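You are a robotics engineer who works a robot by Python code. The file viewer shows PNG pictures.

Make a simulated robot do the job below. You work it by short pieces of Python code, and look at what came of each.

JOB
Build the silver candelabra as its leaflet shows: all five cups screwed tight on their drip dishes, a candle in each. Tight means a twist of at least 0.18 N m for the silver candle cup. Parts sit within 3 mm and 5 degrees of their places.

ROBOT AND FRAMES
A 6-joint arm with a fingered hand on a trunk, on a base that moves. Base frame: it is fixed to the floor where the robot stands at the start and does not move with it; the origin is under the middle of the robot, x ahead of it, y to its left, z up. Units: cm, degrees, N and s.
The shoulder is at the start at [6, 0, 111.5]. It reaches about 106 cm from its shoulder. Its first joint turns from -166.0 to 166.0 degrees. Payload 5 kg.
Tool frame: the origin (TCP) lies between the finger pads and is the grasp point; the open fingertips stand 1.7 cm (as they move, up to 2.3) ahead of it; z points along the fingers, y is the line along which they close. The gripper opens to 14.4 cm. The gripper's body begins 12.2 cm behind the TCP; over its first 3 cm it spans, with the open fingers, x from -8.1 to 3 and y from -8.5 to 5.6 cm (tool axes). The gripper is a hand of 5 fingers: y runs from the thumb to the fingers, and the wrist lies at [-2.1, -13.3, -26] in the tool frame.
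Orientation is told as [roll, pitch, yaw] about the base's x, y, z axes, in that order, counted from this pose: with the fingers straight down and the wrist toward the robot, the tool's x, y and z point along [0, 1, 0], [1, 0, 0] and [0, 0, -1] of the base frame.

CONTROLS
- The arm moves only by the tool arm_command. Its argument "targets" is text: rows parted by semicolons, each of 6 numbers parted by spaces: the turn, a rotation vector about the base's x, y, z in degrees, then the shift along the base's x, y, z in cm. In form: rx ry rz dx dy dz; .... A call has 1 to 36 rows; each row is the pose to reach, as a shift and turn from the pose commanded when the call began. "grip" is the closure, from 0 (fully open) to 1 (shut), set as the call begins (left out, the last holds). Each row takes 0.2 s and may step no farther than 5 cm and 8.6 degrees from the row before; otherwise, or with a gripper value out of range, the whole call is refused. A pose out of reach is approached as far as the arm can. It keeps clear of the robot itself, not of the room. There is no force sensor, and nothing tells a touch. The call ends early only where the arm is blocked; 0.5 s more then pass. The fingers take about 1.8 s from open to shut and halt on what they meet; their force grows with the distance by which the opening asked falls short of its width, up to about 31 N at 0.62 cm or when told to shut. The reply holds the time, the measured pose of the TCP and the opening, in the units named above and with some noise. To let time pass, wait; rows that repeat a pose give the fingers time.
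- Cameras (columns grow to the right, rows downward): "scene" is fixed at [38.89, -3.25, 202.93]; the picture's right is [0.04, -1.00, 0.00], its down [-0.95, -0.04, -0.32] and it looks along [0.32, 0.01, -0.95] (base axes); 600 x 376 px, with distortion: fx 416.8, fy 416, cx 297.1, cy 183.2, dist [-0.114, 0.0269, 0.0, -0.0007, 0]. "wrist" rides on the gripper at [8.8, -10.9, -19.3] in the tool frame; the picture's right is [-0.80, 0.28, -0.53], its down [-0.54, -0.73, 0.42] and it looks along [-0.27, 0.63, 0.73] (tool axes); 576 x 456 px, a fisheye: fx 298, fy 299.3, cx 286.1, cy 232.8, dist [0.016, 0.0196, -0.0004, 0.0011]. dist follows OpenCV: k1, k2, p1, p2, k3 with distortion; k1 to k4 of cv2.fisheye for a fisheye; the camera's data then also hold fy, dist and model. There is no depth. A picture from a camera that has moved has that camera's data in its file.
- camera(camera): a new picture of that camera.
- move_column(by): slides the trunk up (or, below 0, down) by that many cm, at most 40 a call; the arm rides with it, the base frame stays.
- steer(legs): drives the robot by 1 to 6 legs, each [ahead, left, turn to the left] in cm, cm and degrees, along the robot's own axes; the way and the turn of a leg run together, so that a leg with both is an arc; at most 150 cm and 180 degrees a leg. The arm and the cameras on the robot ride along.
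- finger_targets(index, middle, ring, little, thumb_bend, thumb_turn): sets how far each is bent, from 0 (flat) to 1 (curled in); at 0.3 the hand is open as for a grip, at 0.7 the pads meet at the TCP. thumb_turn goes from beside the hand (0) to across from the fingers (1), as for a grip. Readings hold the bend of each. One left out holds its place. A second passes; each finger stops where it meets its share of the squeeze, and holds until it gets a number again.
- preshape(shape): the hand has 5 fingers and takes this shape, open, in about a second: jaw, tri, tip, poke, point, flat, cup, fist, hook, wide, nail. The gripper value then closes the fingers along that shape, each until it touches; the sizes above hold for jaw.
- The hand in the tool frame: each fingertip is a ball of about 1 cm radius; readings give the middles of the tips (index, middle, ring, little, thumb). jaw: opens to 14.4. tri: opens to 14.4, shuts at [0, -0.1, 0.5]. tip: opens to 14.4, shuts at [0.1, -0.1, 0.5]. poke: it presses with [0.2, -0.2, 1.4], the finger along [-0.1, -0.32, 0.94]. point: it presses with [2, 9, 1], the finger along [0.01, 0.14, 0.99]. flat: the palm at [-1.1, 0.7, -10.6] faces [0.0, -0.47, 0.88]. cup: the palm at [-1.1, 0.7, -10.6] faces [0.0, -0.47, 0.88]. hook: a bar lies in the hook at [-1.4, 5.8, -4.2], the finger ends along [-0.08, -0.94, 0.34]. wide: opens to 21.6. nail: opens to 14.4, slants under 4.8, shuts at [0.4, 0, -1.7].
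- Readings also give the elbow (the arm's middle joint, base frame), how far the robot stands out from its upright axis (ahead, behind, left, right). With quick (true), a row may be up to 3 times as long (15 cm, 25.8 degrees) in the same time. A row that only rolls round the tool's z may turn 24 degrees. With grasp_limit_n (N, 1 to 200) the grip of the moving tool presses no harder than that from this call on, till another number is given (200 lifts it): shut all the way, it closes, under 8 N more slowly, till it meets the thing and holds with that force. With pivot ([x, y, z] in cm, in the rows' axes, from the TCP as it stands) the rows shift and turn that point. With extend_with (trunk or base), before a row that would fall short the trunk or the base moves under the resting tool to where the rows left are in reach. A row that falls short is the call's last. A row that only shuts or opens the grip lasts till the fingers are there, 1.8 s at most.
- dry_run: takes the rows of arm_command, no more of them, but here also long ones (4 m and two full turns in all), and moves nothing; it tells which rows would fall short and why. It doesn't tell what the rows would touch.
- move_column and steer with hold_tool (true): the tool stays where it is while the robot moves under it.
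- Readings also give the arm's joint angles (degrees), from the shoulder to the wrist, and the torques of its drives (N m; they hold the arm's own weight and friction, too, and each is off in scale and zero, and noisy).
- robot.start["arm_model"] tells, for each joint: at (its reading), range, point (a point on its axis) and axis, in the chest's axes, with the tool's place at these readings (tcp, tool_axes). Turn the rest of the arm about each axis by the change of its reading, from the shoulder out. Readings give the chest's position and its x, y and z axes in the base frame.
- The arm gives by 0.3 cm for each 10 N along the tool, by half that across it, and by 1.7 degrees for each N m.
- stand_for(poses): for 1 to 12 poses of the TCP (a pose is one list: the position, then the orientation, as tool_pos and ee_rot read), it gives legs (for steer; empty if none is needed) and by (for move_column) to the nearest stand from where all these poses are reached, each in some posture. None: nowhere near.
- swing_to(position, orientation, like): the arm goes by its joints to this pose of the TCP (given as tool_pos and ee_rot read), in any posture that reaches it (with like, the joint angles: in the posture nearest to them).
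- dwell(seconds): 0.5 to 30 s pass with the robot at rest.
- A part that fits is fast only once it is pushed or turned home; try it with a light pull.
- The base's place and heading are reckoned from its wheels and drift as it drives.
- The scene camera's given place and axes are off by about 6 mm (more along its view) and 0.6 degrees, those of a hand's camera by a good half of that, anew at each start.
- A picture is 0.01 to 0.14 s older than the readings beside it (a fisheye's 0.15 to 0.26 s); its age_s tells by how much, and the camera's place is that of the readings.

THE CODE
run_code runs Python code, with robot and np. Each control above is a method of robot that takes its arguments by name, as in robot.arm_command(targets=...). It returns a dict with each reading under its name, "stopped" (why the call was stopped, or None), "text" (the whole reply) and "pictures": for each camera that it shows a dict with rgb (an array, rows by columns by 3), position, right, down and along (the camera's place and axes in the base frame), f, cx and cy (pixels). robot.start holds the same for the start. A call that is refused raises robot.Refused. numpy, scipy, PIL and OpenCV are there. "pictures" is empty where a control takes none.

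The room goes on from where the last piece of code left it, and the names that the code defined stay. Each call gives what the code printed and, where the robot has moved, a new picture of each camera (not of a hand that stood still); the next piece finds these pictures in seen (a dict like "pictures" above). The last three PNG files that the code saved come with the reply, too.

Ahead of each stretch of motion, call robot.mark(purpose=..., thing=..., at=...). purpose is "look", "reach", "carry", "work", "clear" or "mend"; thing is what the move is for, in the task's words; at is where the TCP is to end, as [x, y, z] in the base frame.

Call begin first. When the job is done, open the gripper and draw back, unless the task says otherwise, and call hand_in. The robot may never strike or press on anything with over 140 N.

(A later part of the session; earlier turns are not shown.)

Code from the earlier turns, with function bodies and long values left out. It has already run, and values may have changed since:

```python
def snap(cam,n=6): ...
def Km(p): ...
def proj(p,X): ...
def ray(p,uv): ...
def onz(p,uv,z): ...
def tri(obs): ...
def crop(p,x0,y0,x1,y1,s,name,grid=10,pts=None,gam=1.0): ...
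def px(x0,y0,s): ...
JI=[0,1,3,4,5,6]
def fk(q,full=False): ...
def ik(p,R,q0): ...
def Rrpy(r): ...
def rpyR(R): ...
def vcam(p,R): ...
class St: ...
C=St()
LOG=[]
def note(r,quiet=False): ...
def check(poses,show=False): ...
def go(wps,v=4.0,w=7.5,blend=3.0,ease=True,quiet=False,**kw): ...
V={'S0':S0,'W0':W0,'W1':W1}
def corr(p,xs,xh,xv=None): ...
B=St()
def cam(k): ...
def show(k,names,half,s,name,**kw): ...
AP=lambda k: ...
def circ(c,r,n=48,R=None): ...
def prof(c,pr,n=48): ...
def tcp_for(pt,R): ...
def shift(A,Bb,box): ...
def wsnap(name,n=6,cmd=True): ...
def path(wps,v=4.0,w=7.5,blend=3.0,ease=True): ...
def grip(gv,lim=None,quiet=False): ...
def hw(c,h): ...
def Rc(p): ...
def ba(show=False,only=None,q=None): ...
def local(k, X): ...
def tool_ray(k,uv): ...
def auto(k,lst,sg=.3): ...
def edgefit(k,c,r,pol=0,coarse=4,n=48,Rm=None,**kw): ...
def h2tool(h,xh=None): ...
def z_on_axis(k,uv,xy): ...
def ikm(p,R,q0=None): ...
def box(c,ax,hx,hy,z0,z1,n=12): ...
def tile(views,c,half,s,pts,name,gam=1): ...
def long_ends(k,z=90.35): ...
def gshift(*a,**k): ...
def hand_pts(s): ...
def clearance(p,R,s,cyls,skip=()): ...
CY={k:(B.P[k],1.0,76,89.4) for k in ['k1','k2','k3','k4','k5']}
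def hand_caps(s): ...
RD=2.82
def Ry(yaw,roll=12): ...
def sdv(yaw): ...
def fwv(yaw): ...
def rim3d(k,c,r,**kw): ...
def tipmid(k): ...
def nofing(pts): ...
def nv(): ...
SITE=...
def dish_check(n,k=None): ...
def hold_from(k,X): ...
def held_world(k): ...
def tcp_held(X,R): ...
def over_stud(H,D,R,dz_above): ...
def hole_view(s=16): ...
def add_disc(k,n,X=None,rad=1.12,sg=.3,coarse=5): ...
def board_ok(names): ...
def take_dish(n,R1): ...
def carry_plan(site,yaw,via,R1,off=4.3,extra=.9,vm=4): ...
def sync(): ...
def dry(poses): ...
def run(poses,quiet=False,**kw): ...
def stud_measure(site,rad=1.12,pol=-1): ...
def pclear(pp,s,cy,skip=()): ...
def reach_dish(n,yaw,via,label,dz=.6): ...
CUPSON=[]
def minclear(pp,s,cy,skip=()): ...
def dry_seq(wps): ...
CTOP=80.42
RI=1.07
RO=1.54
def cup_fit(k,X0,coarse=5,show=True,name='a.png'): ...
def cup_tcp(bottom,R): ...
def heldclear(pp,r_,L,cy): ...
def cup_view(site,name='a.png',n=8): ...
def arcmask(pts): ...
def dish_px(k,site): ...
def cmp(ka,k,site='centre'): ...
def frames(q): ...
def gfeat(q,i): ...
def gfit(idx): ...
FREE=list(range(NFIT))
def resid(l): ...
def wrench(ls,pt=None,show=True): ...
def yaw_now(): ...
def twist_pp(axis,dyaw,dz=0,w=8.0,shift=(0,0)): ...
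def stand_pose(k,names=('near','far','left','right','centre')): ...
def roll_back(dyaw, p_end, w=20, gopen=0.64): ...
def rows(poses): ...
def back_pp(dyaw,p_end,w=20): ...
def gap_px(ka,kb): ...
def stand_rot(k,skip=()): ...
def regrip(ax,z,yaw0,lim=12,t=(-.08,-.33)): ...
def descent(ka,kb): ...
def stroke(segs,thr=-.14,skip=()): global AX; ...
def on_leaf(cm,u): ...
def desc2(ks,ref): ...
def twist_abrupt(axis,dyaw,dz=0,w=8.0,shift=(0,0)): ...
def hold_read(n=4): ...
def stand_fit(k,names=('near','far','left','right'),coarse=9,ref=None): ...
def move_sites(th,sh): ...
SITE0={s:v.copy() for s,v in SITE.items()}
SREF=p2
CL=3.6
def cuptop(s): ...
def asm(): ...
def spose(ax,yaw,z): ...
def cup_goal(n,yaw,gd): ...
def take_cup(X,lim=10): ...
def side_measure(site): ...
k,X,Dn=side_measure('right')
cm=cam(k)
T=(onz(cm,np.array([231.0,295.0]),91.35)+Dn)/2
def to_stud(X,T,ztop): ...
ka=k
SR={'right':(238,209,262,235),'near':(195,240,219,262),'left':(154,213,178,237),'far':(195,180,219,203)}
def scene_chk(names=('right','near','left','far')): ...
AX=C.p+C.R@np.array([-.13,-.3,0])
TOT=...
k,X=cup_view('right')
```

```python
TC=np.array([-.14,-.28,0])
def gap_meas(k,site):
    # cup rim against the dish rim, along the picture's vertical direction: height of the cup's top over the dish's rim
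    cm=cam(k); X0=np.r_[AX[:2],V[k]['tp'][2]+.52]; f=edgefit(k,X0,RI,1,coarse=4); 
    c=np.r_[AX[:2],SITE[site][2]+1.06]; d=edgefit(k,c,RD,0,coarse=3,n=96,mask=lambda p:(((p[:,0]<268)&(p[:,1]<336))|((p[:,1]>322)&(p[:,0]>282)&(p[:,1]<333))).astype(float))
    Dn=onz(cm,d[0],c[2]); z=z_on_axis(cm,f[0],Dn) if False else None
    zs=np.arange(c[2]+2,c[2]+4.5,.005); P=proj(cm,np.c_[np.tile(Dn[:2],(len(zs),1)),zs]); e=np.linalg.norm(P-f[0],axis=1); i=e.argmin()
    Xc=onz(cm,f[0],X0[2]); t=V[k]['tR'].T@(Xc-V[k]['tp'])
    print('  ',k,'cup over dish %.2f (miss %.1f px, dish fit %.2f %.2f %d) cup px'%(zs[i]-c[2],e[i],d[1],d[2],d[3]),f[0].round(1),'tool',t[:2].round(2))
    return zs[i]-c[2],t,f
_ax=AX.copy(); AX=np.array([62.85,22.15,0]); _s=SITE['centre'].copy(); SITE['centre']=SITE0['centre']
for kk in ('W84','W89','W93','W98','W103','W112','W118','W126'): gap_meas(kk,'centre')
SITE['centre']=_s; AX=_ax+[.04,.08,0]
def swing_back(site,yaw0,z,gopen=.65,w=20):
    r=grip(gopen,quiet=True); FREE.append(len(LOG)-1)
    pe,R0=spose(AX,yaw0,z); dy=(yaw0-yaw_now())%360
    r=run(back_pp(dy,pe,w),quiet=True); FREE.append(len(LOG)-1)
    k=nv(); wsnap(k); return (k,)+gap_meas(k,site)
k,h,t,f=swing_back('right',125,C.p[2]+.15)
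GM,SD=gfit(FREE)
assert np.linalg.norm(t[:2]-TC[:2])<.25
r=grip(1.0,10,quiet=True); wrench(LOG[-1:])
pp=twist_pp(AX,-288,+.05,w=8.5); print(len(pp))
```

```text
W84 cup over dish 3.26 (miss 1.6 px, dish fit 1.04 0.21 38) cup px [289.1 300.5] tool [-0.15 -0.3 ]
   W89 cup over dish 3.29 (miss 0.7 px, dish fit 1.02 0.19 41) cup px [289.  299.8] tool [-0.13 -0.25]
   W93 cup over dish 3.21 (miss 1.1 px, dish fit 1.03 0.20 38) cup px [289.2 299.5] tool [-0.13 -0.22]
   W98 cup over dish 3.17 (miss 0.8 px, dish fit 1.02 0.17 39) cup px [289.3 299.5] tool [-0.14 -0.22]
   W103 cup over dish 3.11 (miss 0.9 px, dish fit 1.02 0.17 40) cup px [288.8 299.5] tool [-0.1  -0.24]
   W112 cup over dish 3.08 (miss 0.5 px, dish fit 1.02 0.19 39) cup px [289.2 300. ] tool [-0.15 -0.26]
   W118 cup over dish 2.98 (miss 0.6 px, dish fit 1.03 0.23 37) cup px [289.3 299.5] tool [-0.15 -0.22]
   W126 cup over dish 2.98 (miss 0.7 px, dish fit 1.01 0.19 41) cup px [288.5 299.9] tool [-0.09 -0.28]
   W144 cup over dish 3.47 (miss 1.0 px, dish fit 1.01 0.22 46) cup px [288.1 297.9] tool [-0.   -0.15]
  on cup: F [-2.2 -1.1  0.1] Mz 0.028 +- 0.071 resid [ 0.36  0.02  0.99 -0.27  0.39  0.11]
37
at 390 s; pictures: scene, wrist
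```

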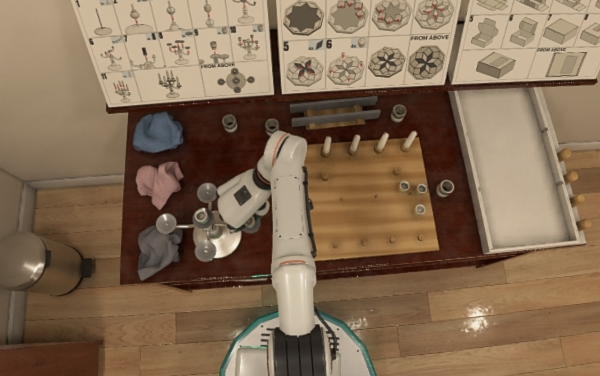

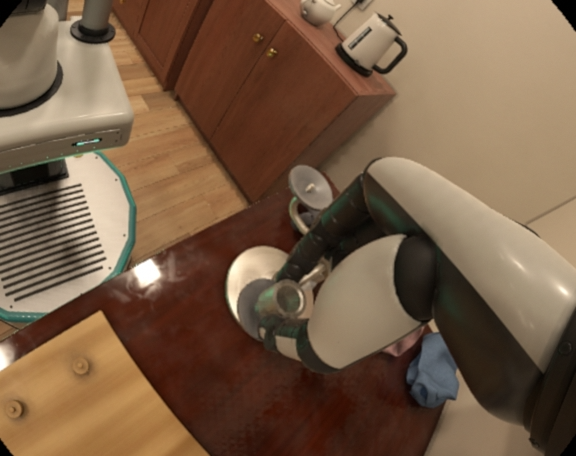

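```python
TC=np.array([-.09,-.28,0])
AX=C.p+C.R@np.array([-.02,-.22,0]); print(AX)
pp=twist_pp(AX,-280,0,w=8.5)
for i in range(1,9): pp[-i]=(pp[-i][0]+[0,0,.15*(9-i)/8],pp[-i][1])
r=run(pp); TOT+=280; w=wrench(LOG[-1:]); k,X=cup_view('right'); gap_meas(k,'right'); gap_meas('W143','right'); gap_meas('W138','right');gap_meas('W137','right')
```

```text
[63.65830566 10.25982764 93.91640888]
t 398.1 pos [63.39, 10.06, 94.07] rot [0.0, -0.1, -155.2] dp [-0.08 -0.09  0.  ] dr [-0.   0.1 -0.2] open 2.44 stop None 
  q [-22.6, 28.8, 0.0, 75.7, -61.1, 147.6, 117.8] tq [0.54, -28.55, 0.52, -11.77, -0.6, 1.41, 0.21] chest 97.52
  on cup: F [-2.9 -1.8  3.1] Mz 0.050 +- 0.070 resid [-0.33 -1.51  0.43 -0.29  0.42  0.13]
W145 cup px [287.29 300.01] [ 1.03  0.25 48.  ] X [63.73 10.32 94.56] vs [ 0.14 -0.14  0.  ] tool [ 0.   -0.34 -0.52]
   shift px in hand [-2.17 -0.3 ]
   W145 cup over dish 3.38 (miss 3.1 px, dish fit 0.97 0.30 35) cup px [287.3 300. ] tool [ 0.01 -0.34]
   W143 cup over dish 3.44 (miss 0.2 px, dish fit 1.03 0.19 34) cup px [289.7 300. ] tool [-0.19 -0.24]
   W138 cup over dish 3.48 (miss 2.3 px, dish fit 1.04 0.25 38) cup px [290.2 300.3] tool [-0.24 -0.23]
   W137 cup over dish 3.50 (miss 2.2 px, dish fit 1.04 0.23 39) cup px [289.2 300.4] tool [-0.16 -0.29]
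at 398 s; pictures: scene, wrist, a.png
```

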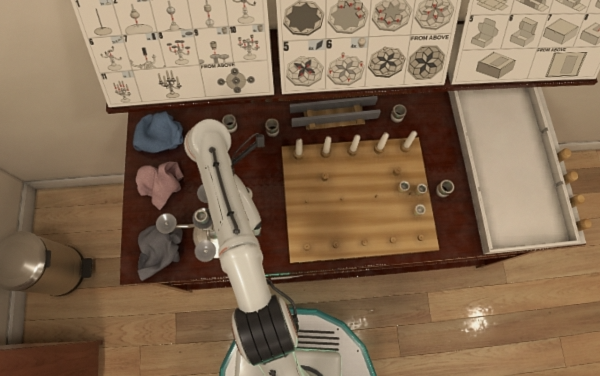

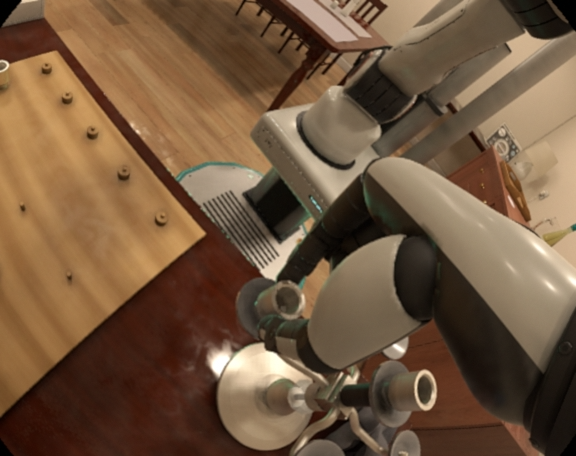

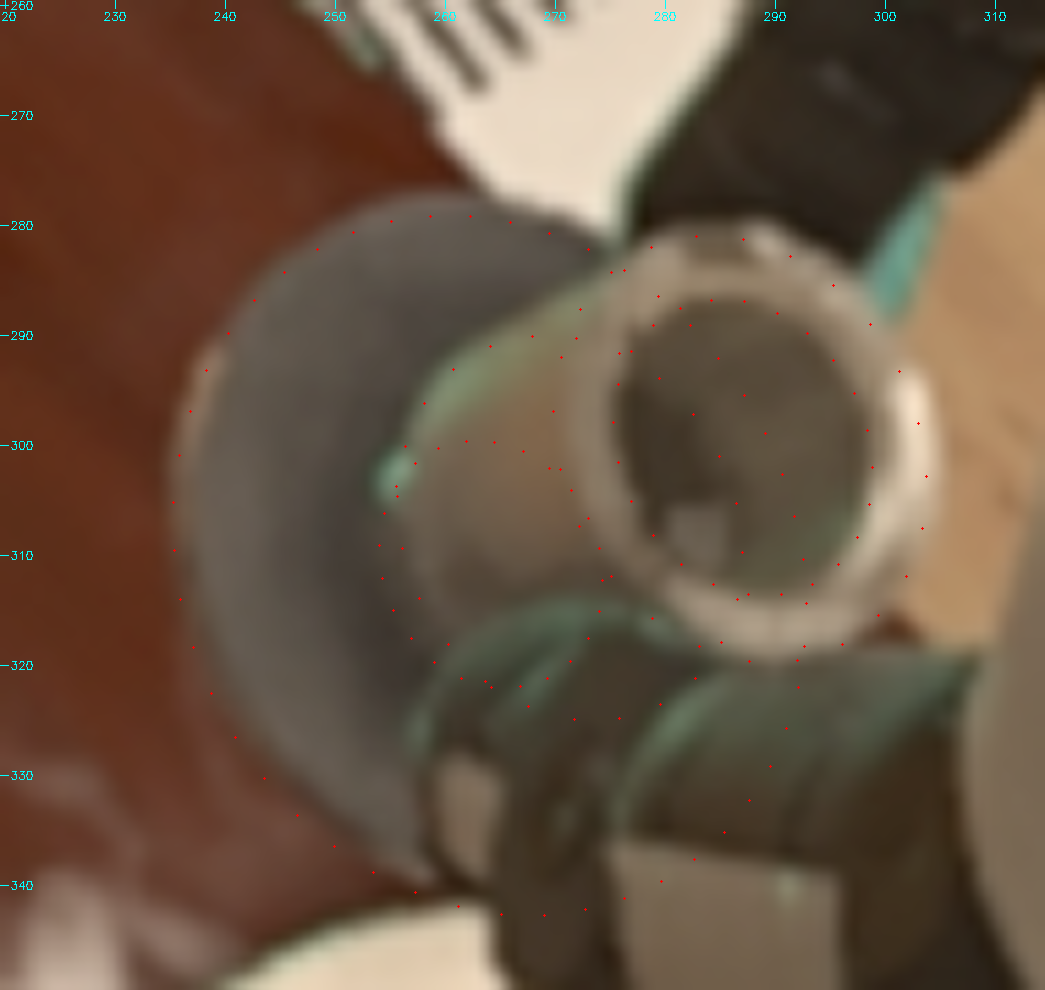

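```python
def cycle(site,yaw0,dyaw,lim=10,gopen=.65,segs=1,thr=-.16,drift=(0,0),dzs=None):
    global AX,TOT,ZT
    k,h,t,f=swing_back(site,yaw0,ZT-.52,gopen)
    e=(t-TC)[:2]
    if np.linalg.norm(e)>.45: raise RuntimeError('cup off')
    if abs(e[0])>.07 or abs(e[1])>.14:
        d=C.R@np.r_[e,0]*.8; AX=AX+d; run([(C.p+d,C.R)],quiet=True); print('   recentred',d[:2].round(2))
    r=grip(1.0,lim,quiet=True); a=AX.copy(); hit=False
    for i in range(segs):
        dz=-.08*dyaw/segs/360; sh=np.array(drift)/segs
        r=run(twist_pp(a,-dyaw/segs,dz,w=8.5,shift=sh),quiet=True); a=a+np.r_[sh,0]; TOT+=dyaw/segs; ZT+=dz; w=wrench(LOG[-1:])
        if w[5]<thr: hit=True; break
    C.ax=a
    print('TOT',round(TOT),'h before %.2f'%h,'t',r['time'])
    return h,w,hit
AX=np.array([63.70,10.27,0]); ZT=94.42
for i in range(3):
    h,w,hit=cycle('right',125,280,drift=(.12,.05))
    if hit or h<3.12 or np.hypot(*w[:2])>5: break
k,X=cup_view('right'); gap_meas(k,'right')
```

```text
W146 cup over dish 3.40 (miss 1.2 px, dish fit 1.01 0.22 44) cup px [288.8 299.2] tool [-0.09 -0.22]
  on cup: F [-0.7 -4.6 -0.3] Mz 0.168 +- 0.070 resid [ 2.19  0.38  0.77 -1.14 -0.56  0.1 ]
TOT 860 h before 3.40 t 413.4
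   W147 cup over dish 3.35 (miss 1.1 px, dish fit 1.01 0.22 42) cup px [288.6 299.3] tool [-0.08 -0.23]
  on cup: F [ 1.6  2.7 -3.5] Mz -0.066 +- 0.070 resid [-0.95  1.26  0.41  0.7  -0.12 -0.13]
TOT 1140 h before 3.35 t 428.8
   W148 cup over dish 3.27 (miss 1.1 px, dish fit 1.01 0.23 41) cup px [289.5 300.3] tool [-0.18 -0.27]
   recentred [0.06 0.05]
  on cup: F [ 0.2  0.8 -2.7] Mz 0.084 +- 0.070 resid [-0.42  1.16  0.68  0.27 -0.15 -0.15]
TOT 1420 h before 3.27 t 445.0
W149 cup px [288.45 300.13] [ 1.01  0.18 48.  ] X [63.83 10.37 94.26] vs [ 0.07 -0.07  0.  ] tool [-0.09 -0.3  -0.52]
   shift px in hand [-1.01 -0.18]
   W149 cup over dish 3.13 (miss 2.7 px, dish fit 0.97 0.29 33) cup px [288.4 300.1] tool [-0.09 -0.3 ]
at 445 s; pictures: scene, wrist, a.png
```

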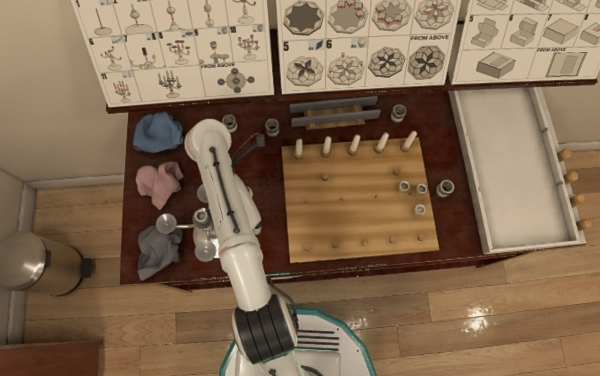

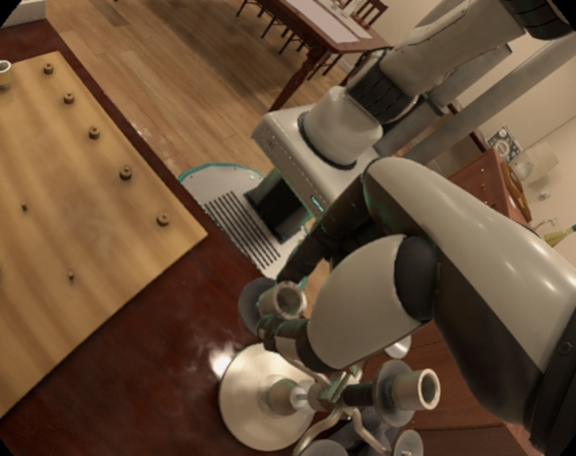

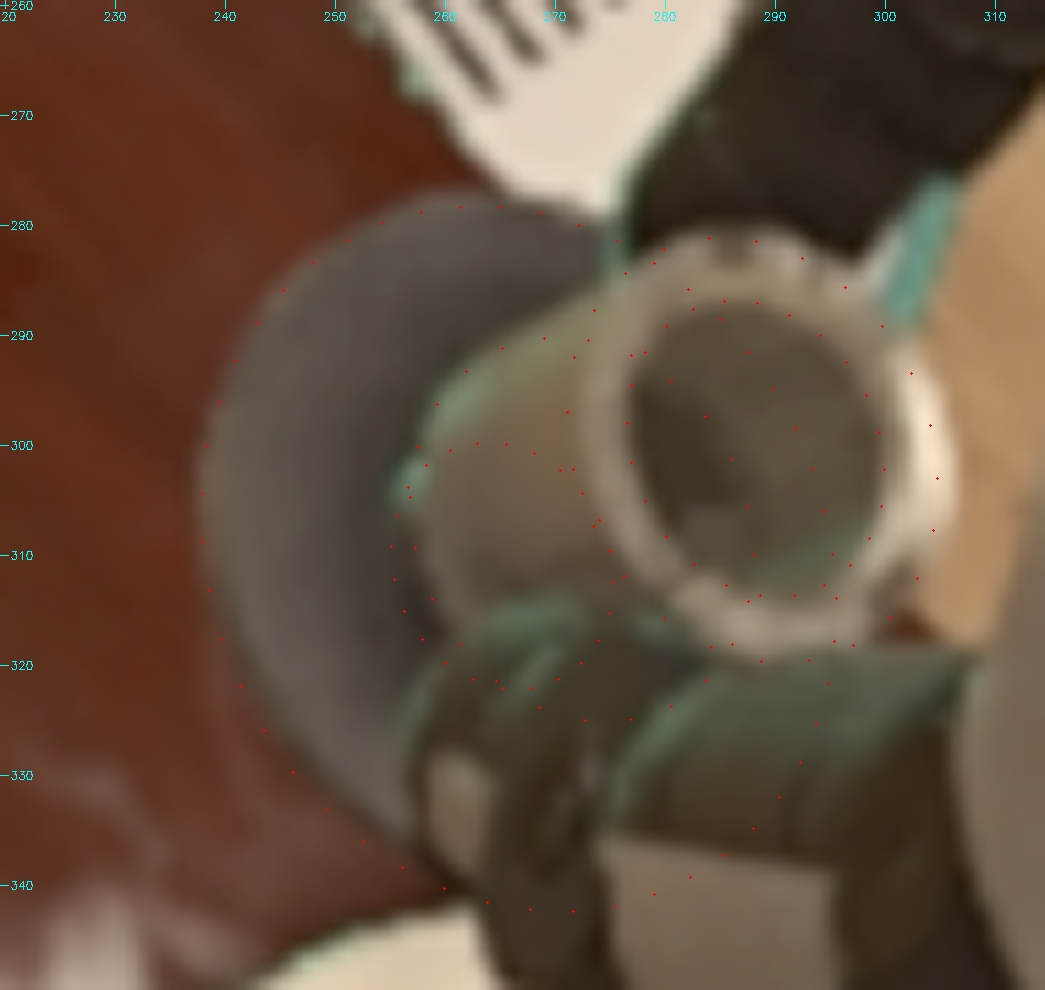

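```python
h,w,hit=cycle('right',125,280,lim=18,segs=4,thr=-.19,drift=(.06,.02))
k,X=cup_view('right')
```

```text
W150 cup over dish 3.20 (miss 1.4 px, dish fit 1.02 0.22 44) cup px [287.4 300.2] tool [-0.01 -0.36]
   recentred [-0.02 -0.09]
  on cup: F [ 1.5 -1.5  1.3] Mz -0.009 +- 0.067 resid [ 0.93 -1.26 -0.65 -0.1  -0.63 -0.13]
  on cup: F [-0.5  2.  -0. ] Mz -0.229 +- 0.060 resid [-0.27  0.74 -0.99  0.63  0.06  0.22]
TOT 1560 h before 3.20 t 459.1
W151 cup px [285.76 299.64] [ 1.03  0.23 44.  ] X [63.62 10.38 94.24] vs [-0.03  0.34  0.  ] tool [ 0.14 -0.38 -0.52]
   shift px in hand [-3.71 -0.68]
at 459 s; pictures: scene, wrist, a.png
```

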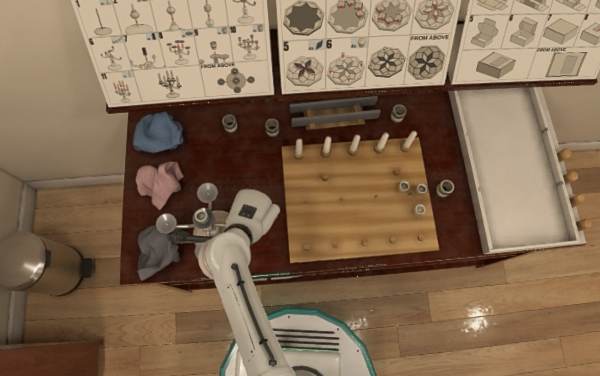

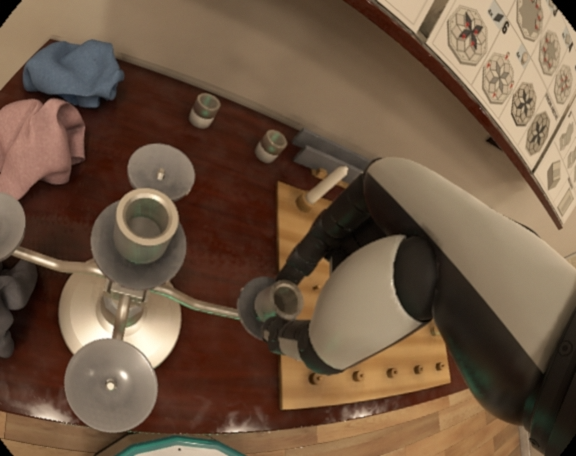

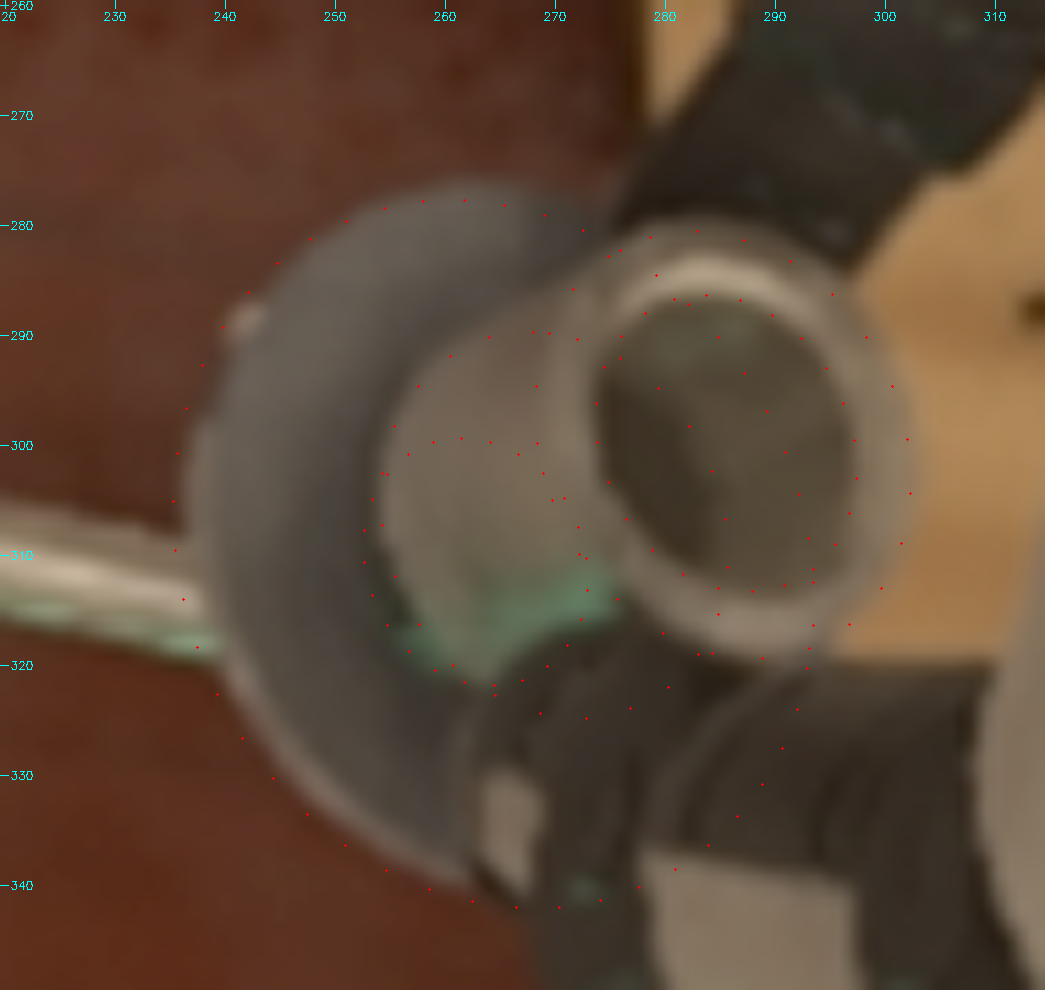

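```python
w=hold_read(3); print(LOG[-1]['fingertips'][0],LOG[-1]['fingertips'][4]); gap_meas(k,'right')
p2=snap('scene',4); print([gshift(SREF,p2,b) for b in ((216,232,243,260),)])
```

```text
[-0.23, -0.24, -0.22, -0.28]
  on cup: F [-0.4  1.7 -0.7] Mz -0.240 +- 0.041 resid [-0.33  0.76 -0.19  0.57  0.14  0.23]
[0.12, 1.9, 0.57] [-0.19, -2.43, 0.36]
   W151 cup over dish 2.93 (miss 0.5 px, dish fit 1.02 0.24 32) cup px [285.7 299.6] tool [ 0.14 -0.38]
[None]
at 461 s; pictures: scene, wrist
```

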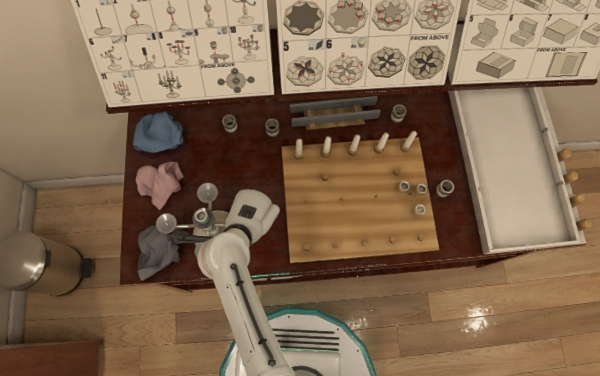

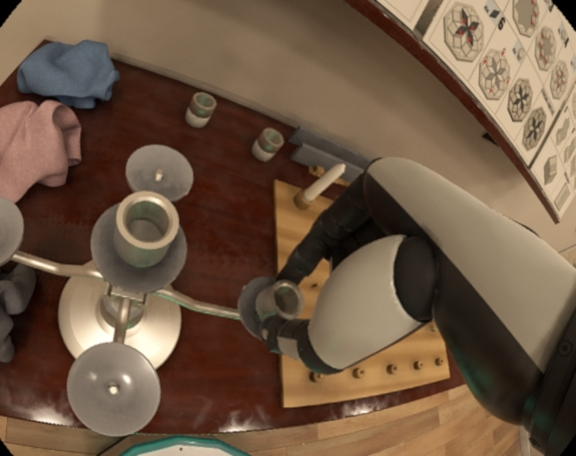

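```python
def final_twist(deg=10,lim=25):
    global TOT
    a=C.p+C.R@np.array([.02,-.3,0])
    pp=[(C.p.copy(),C.R.copy())]+twist_pp(a,-deg,0,w=4); r=run(pp,grip=1.0,grasp_limit_n=lim); TOT+=deg; w=hold_read(3); print(r['fingertips'][0],r['fingertips'][4]); return w
w=final_twist(); k,X=cup_view('right'); print(stand_rot(k,('right',)))
```

```text
t 462.3 pos [64.0, 10.23, 93.84] rot [-0.1, -0.2, -24.4] dp [-0.04  0.02  0.16] dr [-0.2 -0.1  0.6] open 2.31 stop None 
  q [-31.1, -7.6, 0.0, 121.8, -56.2, 58.8, 62.0] tq [1.54, -15.44, -0.4, -16.61, -1.93, -0.98, 0.49] chest 97.51
[-0.44, -0.45, -0.47, -0.49]
  on cup: F [1.7 0.9 1.5] Mz -0.463 +- 0.040 resid [ 0.62 -0.52 -1.75  0.06 -0.05  0.47]
[0.14, 1.87, 0.53] [-0.19, -2.43, 0.36]
W152 cup px [286.63 299.51] [ 1.    0.15 42.  ] X [63.67 10.34 94.25] vs [0.04 0.26 0.  ] tool [ 0.07 -0.34 -0.52]
   shift px in hand [-2.83 -0.8 ]
[('near', 1.8, 0.16, 54), ('far', -1.1, 0.15, 72)]
at 464 s; pictures: scene, wrist, a.png
```

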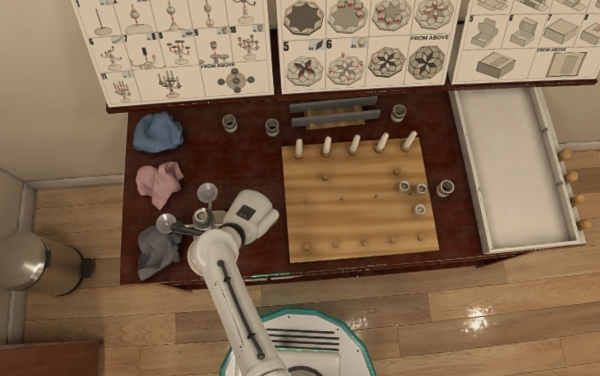

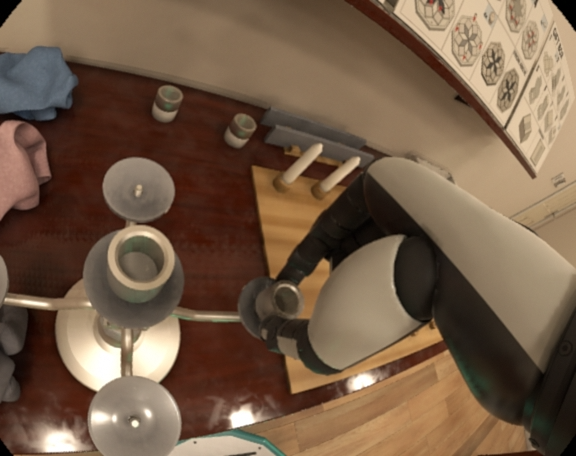

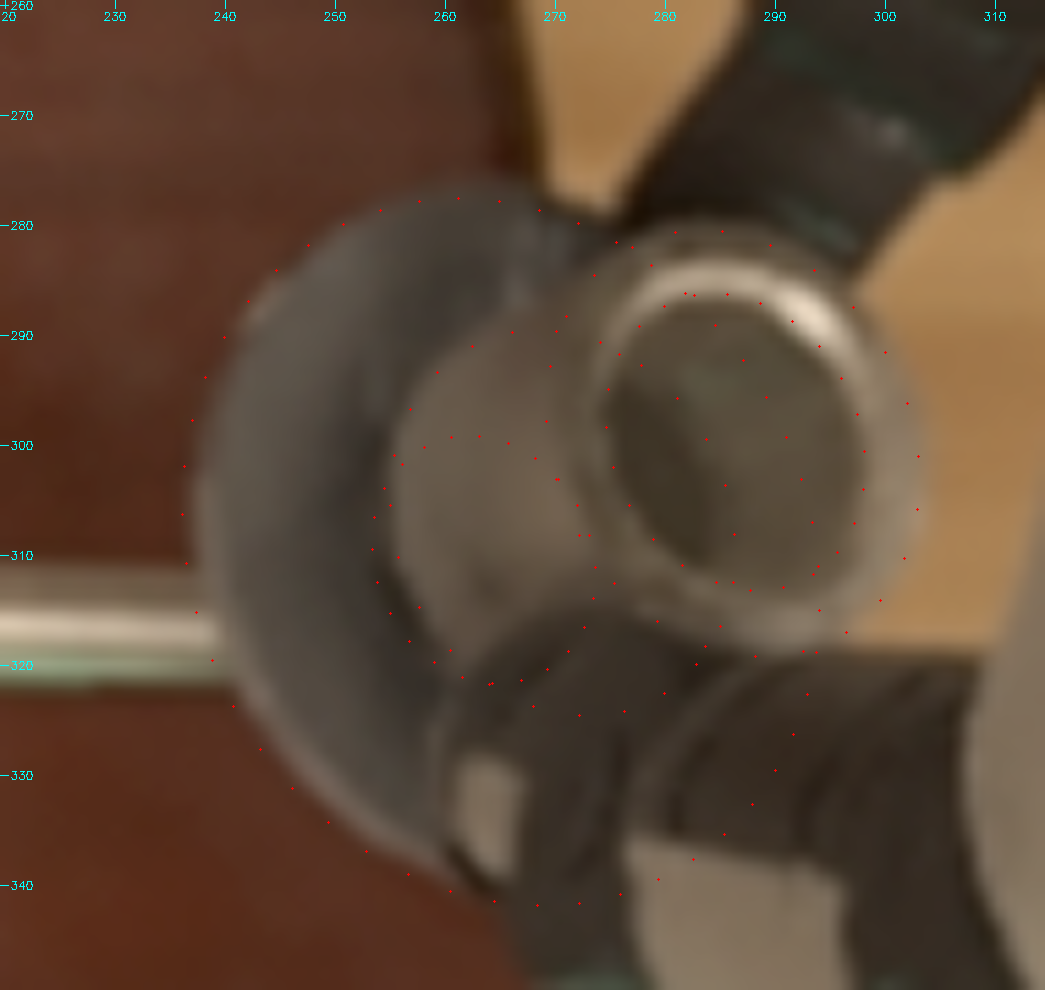

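```python
robot.mark(purpose='clear',thing='candle cup on the right arm',at=(C.p+[0,0,4]).tolist())
r=grip(.62,12); FREE.append(len(LOG)-1); wrench(LOG[-1:]); CUPSON.append('right')
k=nv(); wsnap(k,8); gap_meas(k,'right'); A_,B_=stand_fit(k,('near','far'))
B.P['c5']=np.array([72.93,-39.89,CTOP]); B.P['c3']=np.array([80.2,-35.15,CTOP]); B.P['c4']=np.array([79.66,-40.74,CTOP])
for n in ('c3','c4','c5'): CY[n]=(B.P[n],1.6,76,80.5)
CY['jar']=(np.array([80.7,-48.7,0]),2.4,75,81); CY['peg']=(np.array([78.8,-37.8,0]),.35,76,77.8); CY['Lblock']=(np.array([82.8,-10.5,0]),1.2,76,80.6)
for n in ('c5','c3','c4'):
    print(n)
    for yaw in (-70,-50,-35,-20,0,20,40,60,80):
        g,R1=cup_goal(n,yaw,.85); q,e=ik(g,R1,np.array([45,25,0,100,40,50,-100.]))
        cy={k:v for k,v in CY.items() if k!=n and not (n!='c5' and k=='c5')}
        print('  ',yaw,q[JI].round(0),round(e,2),clearance(g,R1,3.75,cy))
```

```text
t 466.3 pos [64.07, 10.24, 93.66] rot [-0.3, 0.0, -25.3] dp [ 0.03  0.03 -0.02] dr [-0.3  0.1 -0.3] open 5.43 stop None 
  q [-31.2, -7.1, 0.0, 121.4, -56.5, 59.5, 62.7] tq [1.32, -15.01, 0.13, -14.76, -2.03, -1.09, 0.04] chest 97.51
  on cup: F [ 0.3  0.1 -0.5] Mz 0.045 +- 0.058 resid [ 0.44  0.21 -0.03  0.12 -0.08 -0.04]
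   W153 cup over dish 2.98 (miss 0.4 px, dish fit 1.01 0.24 36) cup px [287.6 300. ] tool [-0.02 -0.33]
   near [55.12 21.01 93.31] [ 0.23 -0.25] [ 0.99  0.17 52.  ]
   far [71.16 22.38 93.31] [ 0.16 -0.09] [ 1.    0.14 72.  ]
c5
   -70 [ 25.  25. 102. -59.  40.  71.] 0.0 (np.float64(3.23), 'jar', 1)
   -50 [ 29.  23. 106. -44.  23.  47.] 0.0 (np.float64(1.71), 'c4', 0)
   -35 [ 33.  22. 106.  -9.  16.   2.] 0.0 (np.float64(0.41), 'c4', 0)
   -20 [ 37.  24. 104.  27.  22. -50.] 0.0 (np.float64(-0.48), 'c4', 0)
   0 [ 41.  28.  99.  36.  38. -85.] 0.0 (np.float64(-0.44), 'c4', 0)
   20 [  43.   33.   90.   31.   57. -107.] 0.0 (np.float64(0.89), 'c3', 0)
   40 [  44.   40.   78.   21.   76. -124.] 0.0 (np.float64(0.96), 'c3', 0)
   60 [  43.   48.   65.    8.   95. -142.] 0.0 (np.float64(2.32), 'c3', 0)
   80 [  41.   57.   49.   -7.  116. -163.] 0.0 (np.float64(2.61), 'c3', 6)
c3
   -70 [ 18.  32.  91. -58.  49.  71.] 0.0 (np.float64(0.11), 'c4', 0)
   -50 [ 21.  29.  97. -48.  31.  52.] 0.0 (np.float64(1.6), 'c4', 0)
   -35 [ 25.  28.  98. -25.  21.  21.] 0.0 (np.float64(2.19), 'c4', 3)
   -20 [ 28.  29.  97.  11.  21. -28.] 0.0 (np.float64(1.09), 'Sblock', 0)
   0 [ 32.  32.  92.  31.  35. -72.] 0.0 (np.float64(-0.54), 'Sblock', 0)
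   20 [ 35.  37.  83.  30.  53. -97.] 0.0 (np.float64(-0.86), 'Sblock', 0)
   40 [  36.   45.   71.   21.   73. -116.] 0.0 (np.float64(0.46), 'Sblock', 0)
   60 [  36.   54.   55.    9.   94. -134.] 0.0 (np.float64(-0.27), 'c4', 10)
   80 [  34.   66.   32.   -8.  121. -156.] 0.0 (np.float64(-1.11), 'c4', 10)
c4
   -70 [ 23.  34.  88. -56.  46.  65.] 0.0 (np.float64(-0.35), 'c3', 10)
   -50 [ 27.  31.  93. -41.  29.  43.] 0.0 (np.float64(1.14), 'peg', 10)
   -35 [ 30.  31.  93. -14.  22.   7.] 0.0 (np.float64(1.61), 'peg', 10)
   -20 [ 34.  32.  91.  16.  25. -38.] 0.0 (np.float64(2.09), 'jar', 6)
   0 [ 37.  36.  85.  29.  40. -76.] 0.0 (np.float64(2.56), 'jar', 6)
   20 [ 39.  42.  75.  26.  59. -99.] 0.0 (np.float64(2.73), 'c3', 0)
   40 [  40.   50.   61.   17.   80. -118.] 0.0 (np.float64(1.19), 'c3', 0)
   60 [  40.   62.   40.    4.  104. -138.] 0.0 (np.float64(-0.51), 'c3', 0)
   80 [  38.   76.   14.  -15.  133. -161.] 1.86 (np.float64(-1.22), 'c3', 0)
at 466 s; pictures: scene, wrist
```

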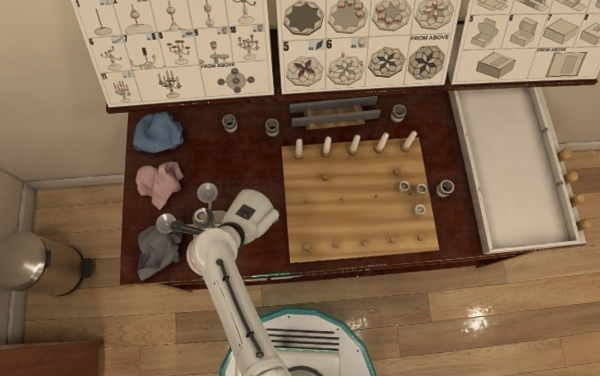

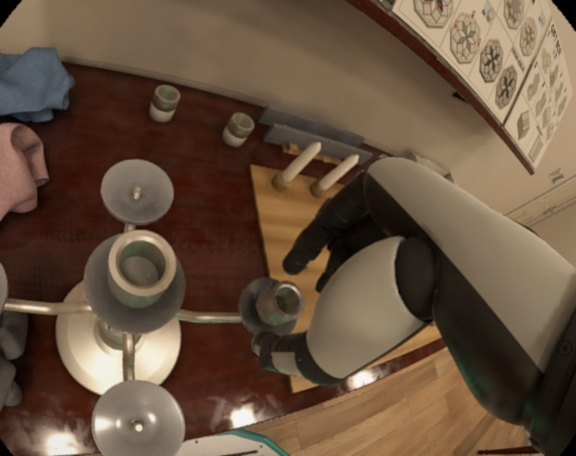

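```python
def reach_cup(n,yaw,via,label,gd=1.0,gopen=.62):
    g,R1=cup_goal(n,yaw,gd)
    pp=path(via+[(g+[0,0,7],R1),(g+[0,0,2.5],R1),(g,R1)],v=[3]+[4.2]*len(via)+[3,1.5],blend=2.5); check(pp,True)
    cy={**asm(),**{k:v for k,v in CY.items() if k!=n}}
    ok=dry(pp); mc=minclear(pp[1:],3.8,cy); print(ok,mc); assert ok[0] and mc[0][0]>.9
    robot.mark(purpose='reach',thing=label,at=g.tolist())
    r=run(pp,grip=gopen); FREE.append(len(LOG)-1); k=nv(); wsnap(k); X,f=cup_fit(k,np.r_[B.P[n][:2],CTOP]); return R1,k,X
via=[(C.p+[0,0,3.2],C.R),(np.array([67,-2,96.5]),Ry(-45,0)),(np.array([71,-24,91]),Ry(-60,0))]
R1,k,X=reach_cup('c5',-60,via,'candle cup for the near arm',gd=.85)
```

```text
check: rows 21 max step 5.1 end [ 27.  24.   0. 105. -54.  31.  62.] min|J6| 31.0 ok
(True, 'every row is in reach') [(1.71, 'c_right', 10, 0), (2.24, 'c_right', 10, 1), (2.61, 'c4', 0, 19), (2.62, 'c4', 0, 17)]
t 471.5 pos [73.21, -40.01, 80.13] rot [0.0, 0.1, -60.4] dp [0.06 0.08 0.08] dr [ 0.1  0.  -0.4] open 5.42 stop None 
  q [26.8, 23.2, 0.0, 105.1, -54.5, 31.8, 62.9] tq [0.53, -27.48, 0.54, -14.37, -1.31, -0.98, 0.12] chest 97.61
W154 cup px [285.94 300.97] [ 1.02  0.17 40.  ] X [ 72.95 -39.72  80.42] vs [0.02 0.17 0.  ] tool [ 0.01 -0.38 -0.35]
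at 471 s; pictures: scene, wrist, a.png
```

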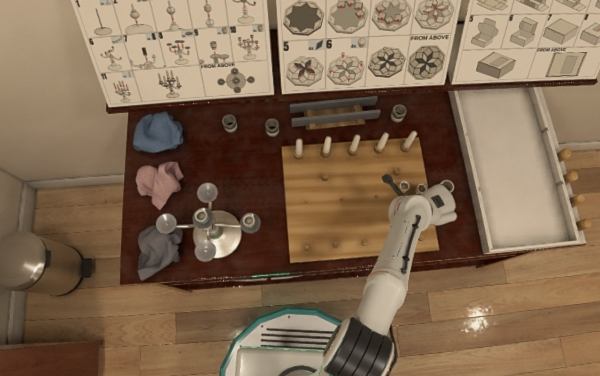

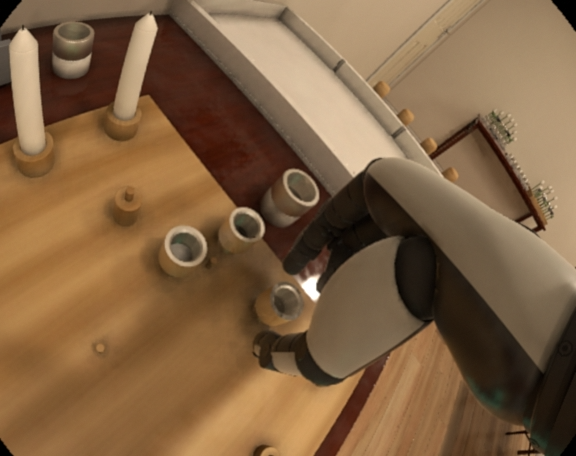

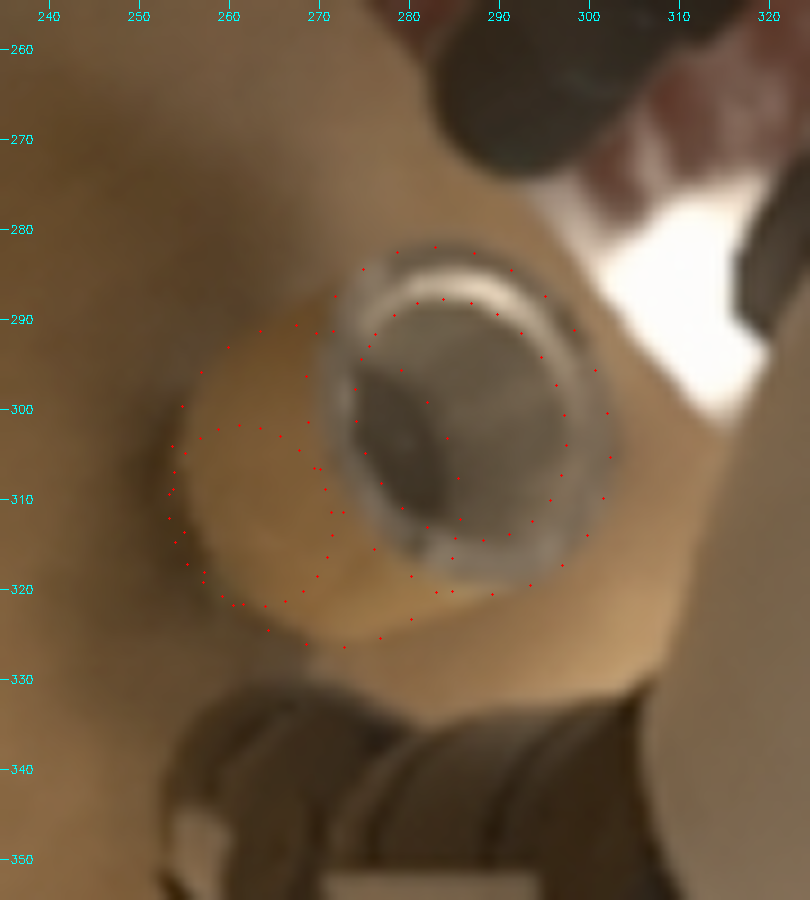

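```python
for n in ('c3','c4'): cup_fit(k,B.P[n],show=False)
k,X=take_cup(X); CY.pop('c5',None)
yaw=-34; R2=Ry(yaw,0); ST=SITE['near']+[0,0,1.06]
tgt=cup_tcp(ST+3.2*sdv(yaw)+[0,0,1.2],R2)
wps=[(C.p+[0,0,2],R1),(C.p+[-1.5,2,9],R1),(np.array([64,-15,95]),Ry(-55,0)),(np.array([55.5,6,99.5]),Ry(-42,0)),(tgt+[0,-2.5,1.0],R2),(tgt,R2)]
pp=path(wps,v=[1.5,3.5,4.2,4.2,3.5,2],blend=2.5); check(pp,True); print(dry(pp))
cy={**asm(),**CY}; print(minclear(pp,2.3,cy)); print(heldclear(pp,RO,CL,cy))
```

```text
W154 cup px [185.12 246.76] [ 1.05  0.23 47.  ] X [ 80.16 -35.    80.42] vs [-0.04  0.15  0.  ] tool [ 8.6  -0.94 -0.36]
W154 cup px [246.33 225.1 ] [ 1.03  0.29 46.  ] X [ 79.63 -40.55  80.42] vs [-0.03  0.19  0.  ] tool [ 5.41  3.63 -0.36]
t 473.4 pos [73.21, -40.02, 80.11] rot [-0.1, 0.2, -60.4] dp [0.06 0.07 0.06] dr [ 0.1  0.2 -0.4] open 2.49 stop None 
  q [26.8, 23.2, 0.0, 105.1, -54.5, 31.8, 62.9] tq [0.96, -27.22, 0.13, -14.25, -1.24, -1.07, 0.14] chest 97.61
[0.06, 1.99, 0.59] [0.03, -2.72, 0.35]
W155 cup px [286.62 300.63] [ 0.99  0.16 33.  ] X [ 72.95 -39.79  80.42] vs [-0.01 -0.07  0.  ] tool [-0.03 -0.34 -0.36]
check: rows 24 max step 6.5 end [-52. -10.   0. 118. -64.  87.  73.] min|J6| 32.0 ok
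(True, 'every row is in reach')
[(2.65, 'c4', 0, 0), (3.15, 'd_near', 10, 22), (3.15, 'd_near', 10, 23), (3.19, 'd_near', 10, 21)]
[(1.16, 'd_near', 22), (1.16, 'd_near', 23), (1.18, 's_near', 22), (1.18, 's_near', 23), (1.19, 'd_near', 21), (1.23, 's_near', 21)]
at 473 s; pictures: scene, wrist, b.png
```

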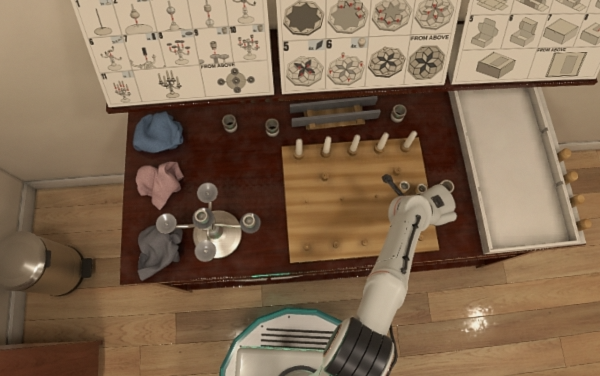

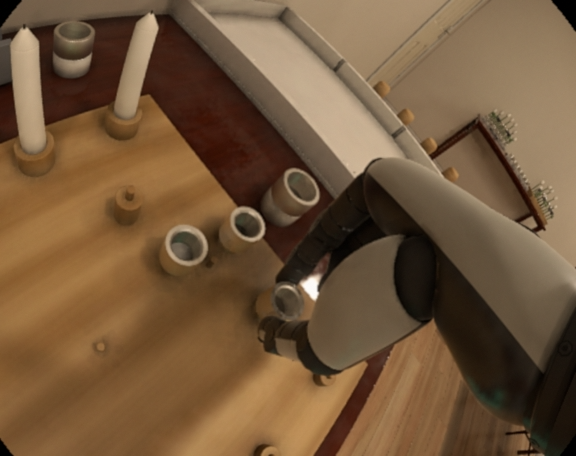

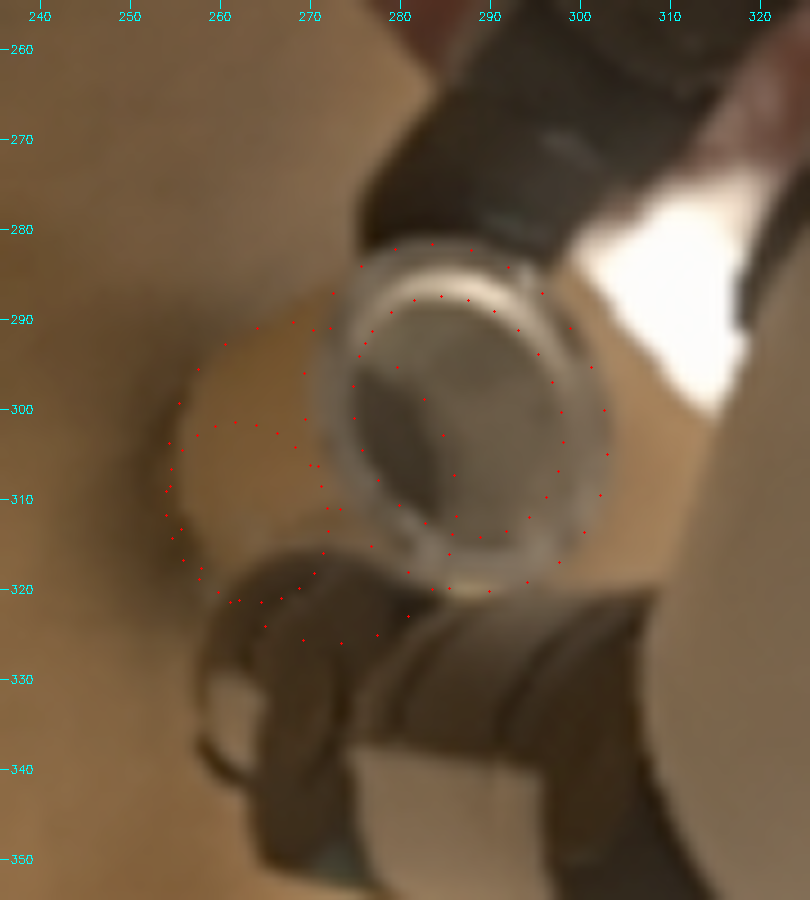

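```python
robot.mark(purpose='carry',thing='candle cup for the near arm',at=cup_tcp(ST,R2).tolist())
r=run(pp); k,X,Dn=side_measure('near')
```

```text
t 479.2 pos [53.36, 18.37, 97.85] rot [-0.1, 0.1, -34.3] dp [-0.03 -0.07  0.1 ] dr [-0.   0.1 -0.3] open 2.41 stop None 
  q [-52.3, -9.9, 0.0, 118.3, -64.3, 87.4, 73.1] tq [1.55, -13.38, 0.24, -14.17, -2.53, -0.82, 0.16] chest 97.48
W156 cup px [286.71 300.73] [ 1.01  0.24 47.  ] X [53.05 18.52 98.14] vs [-0.01 -0.01  0.  ] tool [-0.04 -0.34 -0.36]
  dish [55.06 20.82 93.31] [ 0.17 -0.43  0.  ] [ 1.01  0.2  45.  ]
at 479 s; pictures: scene, wrist, a.png, b.png
```

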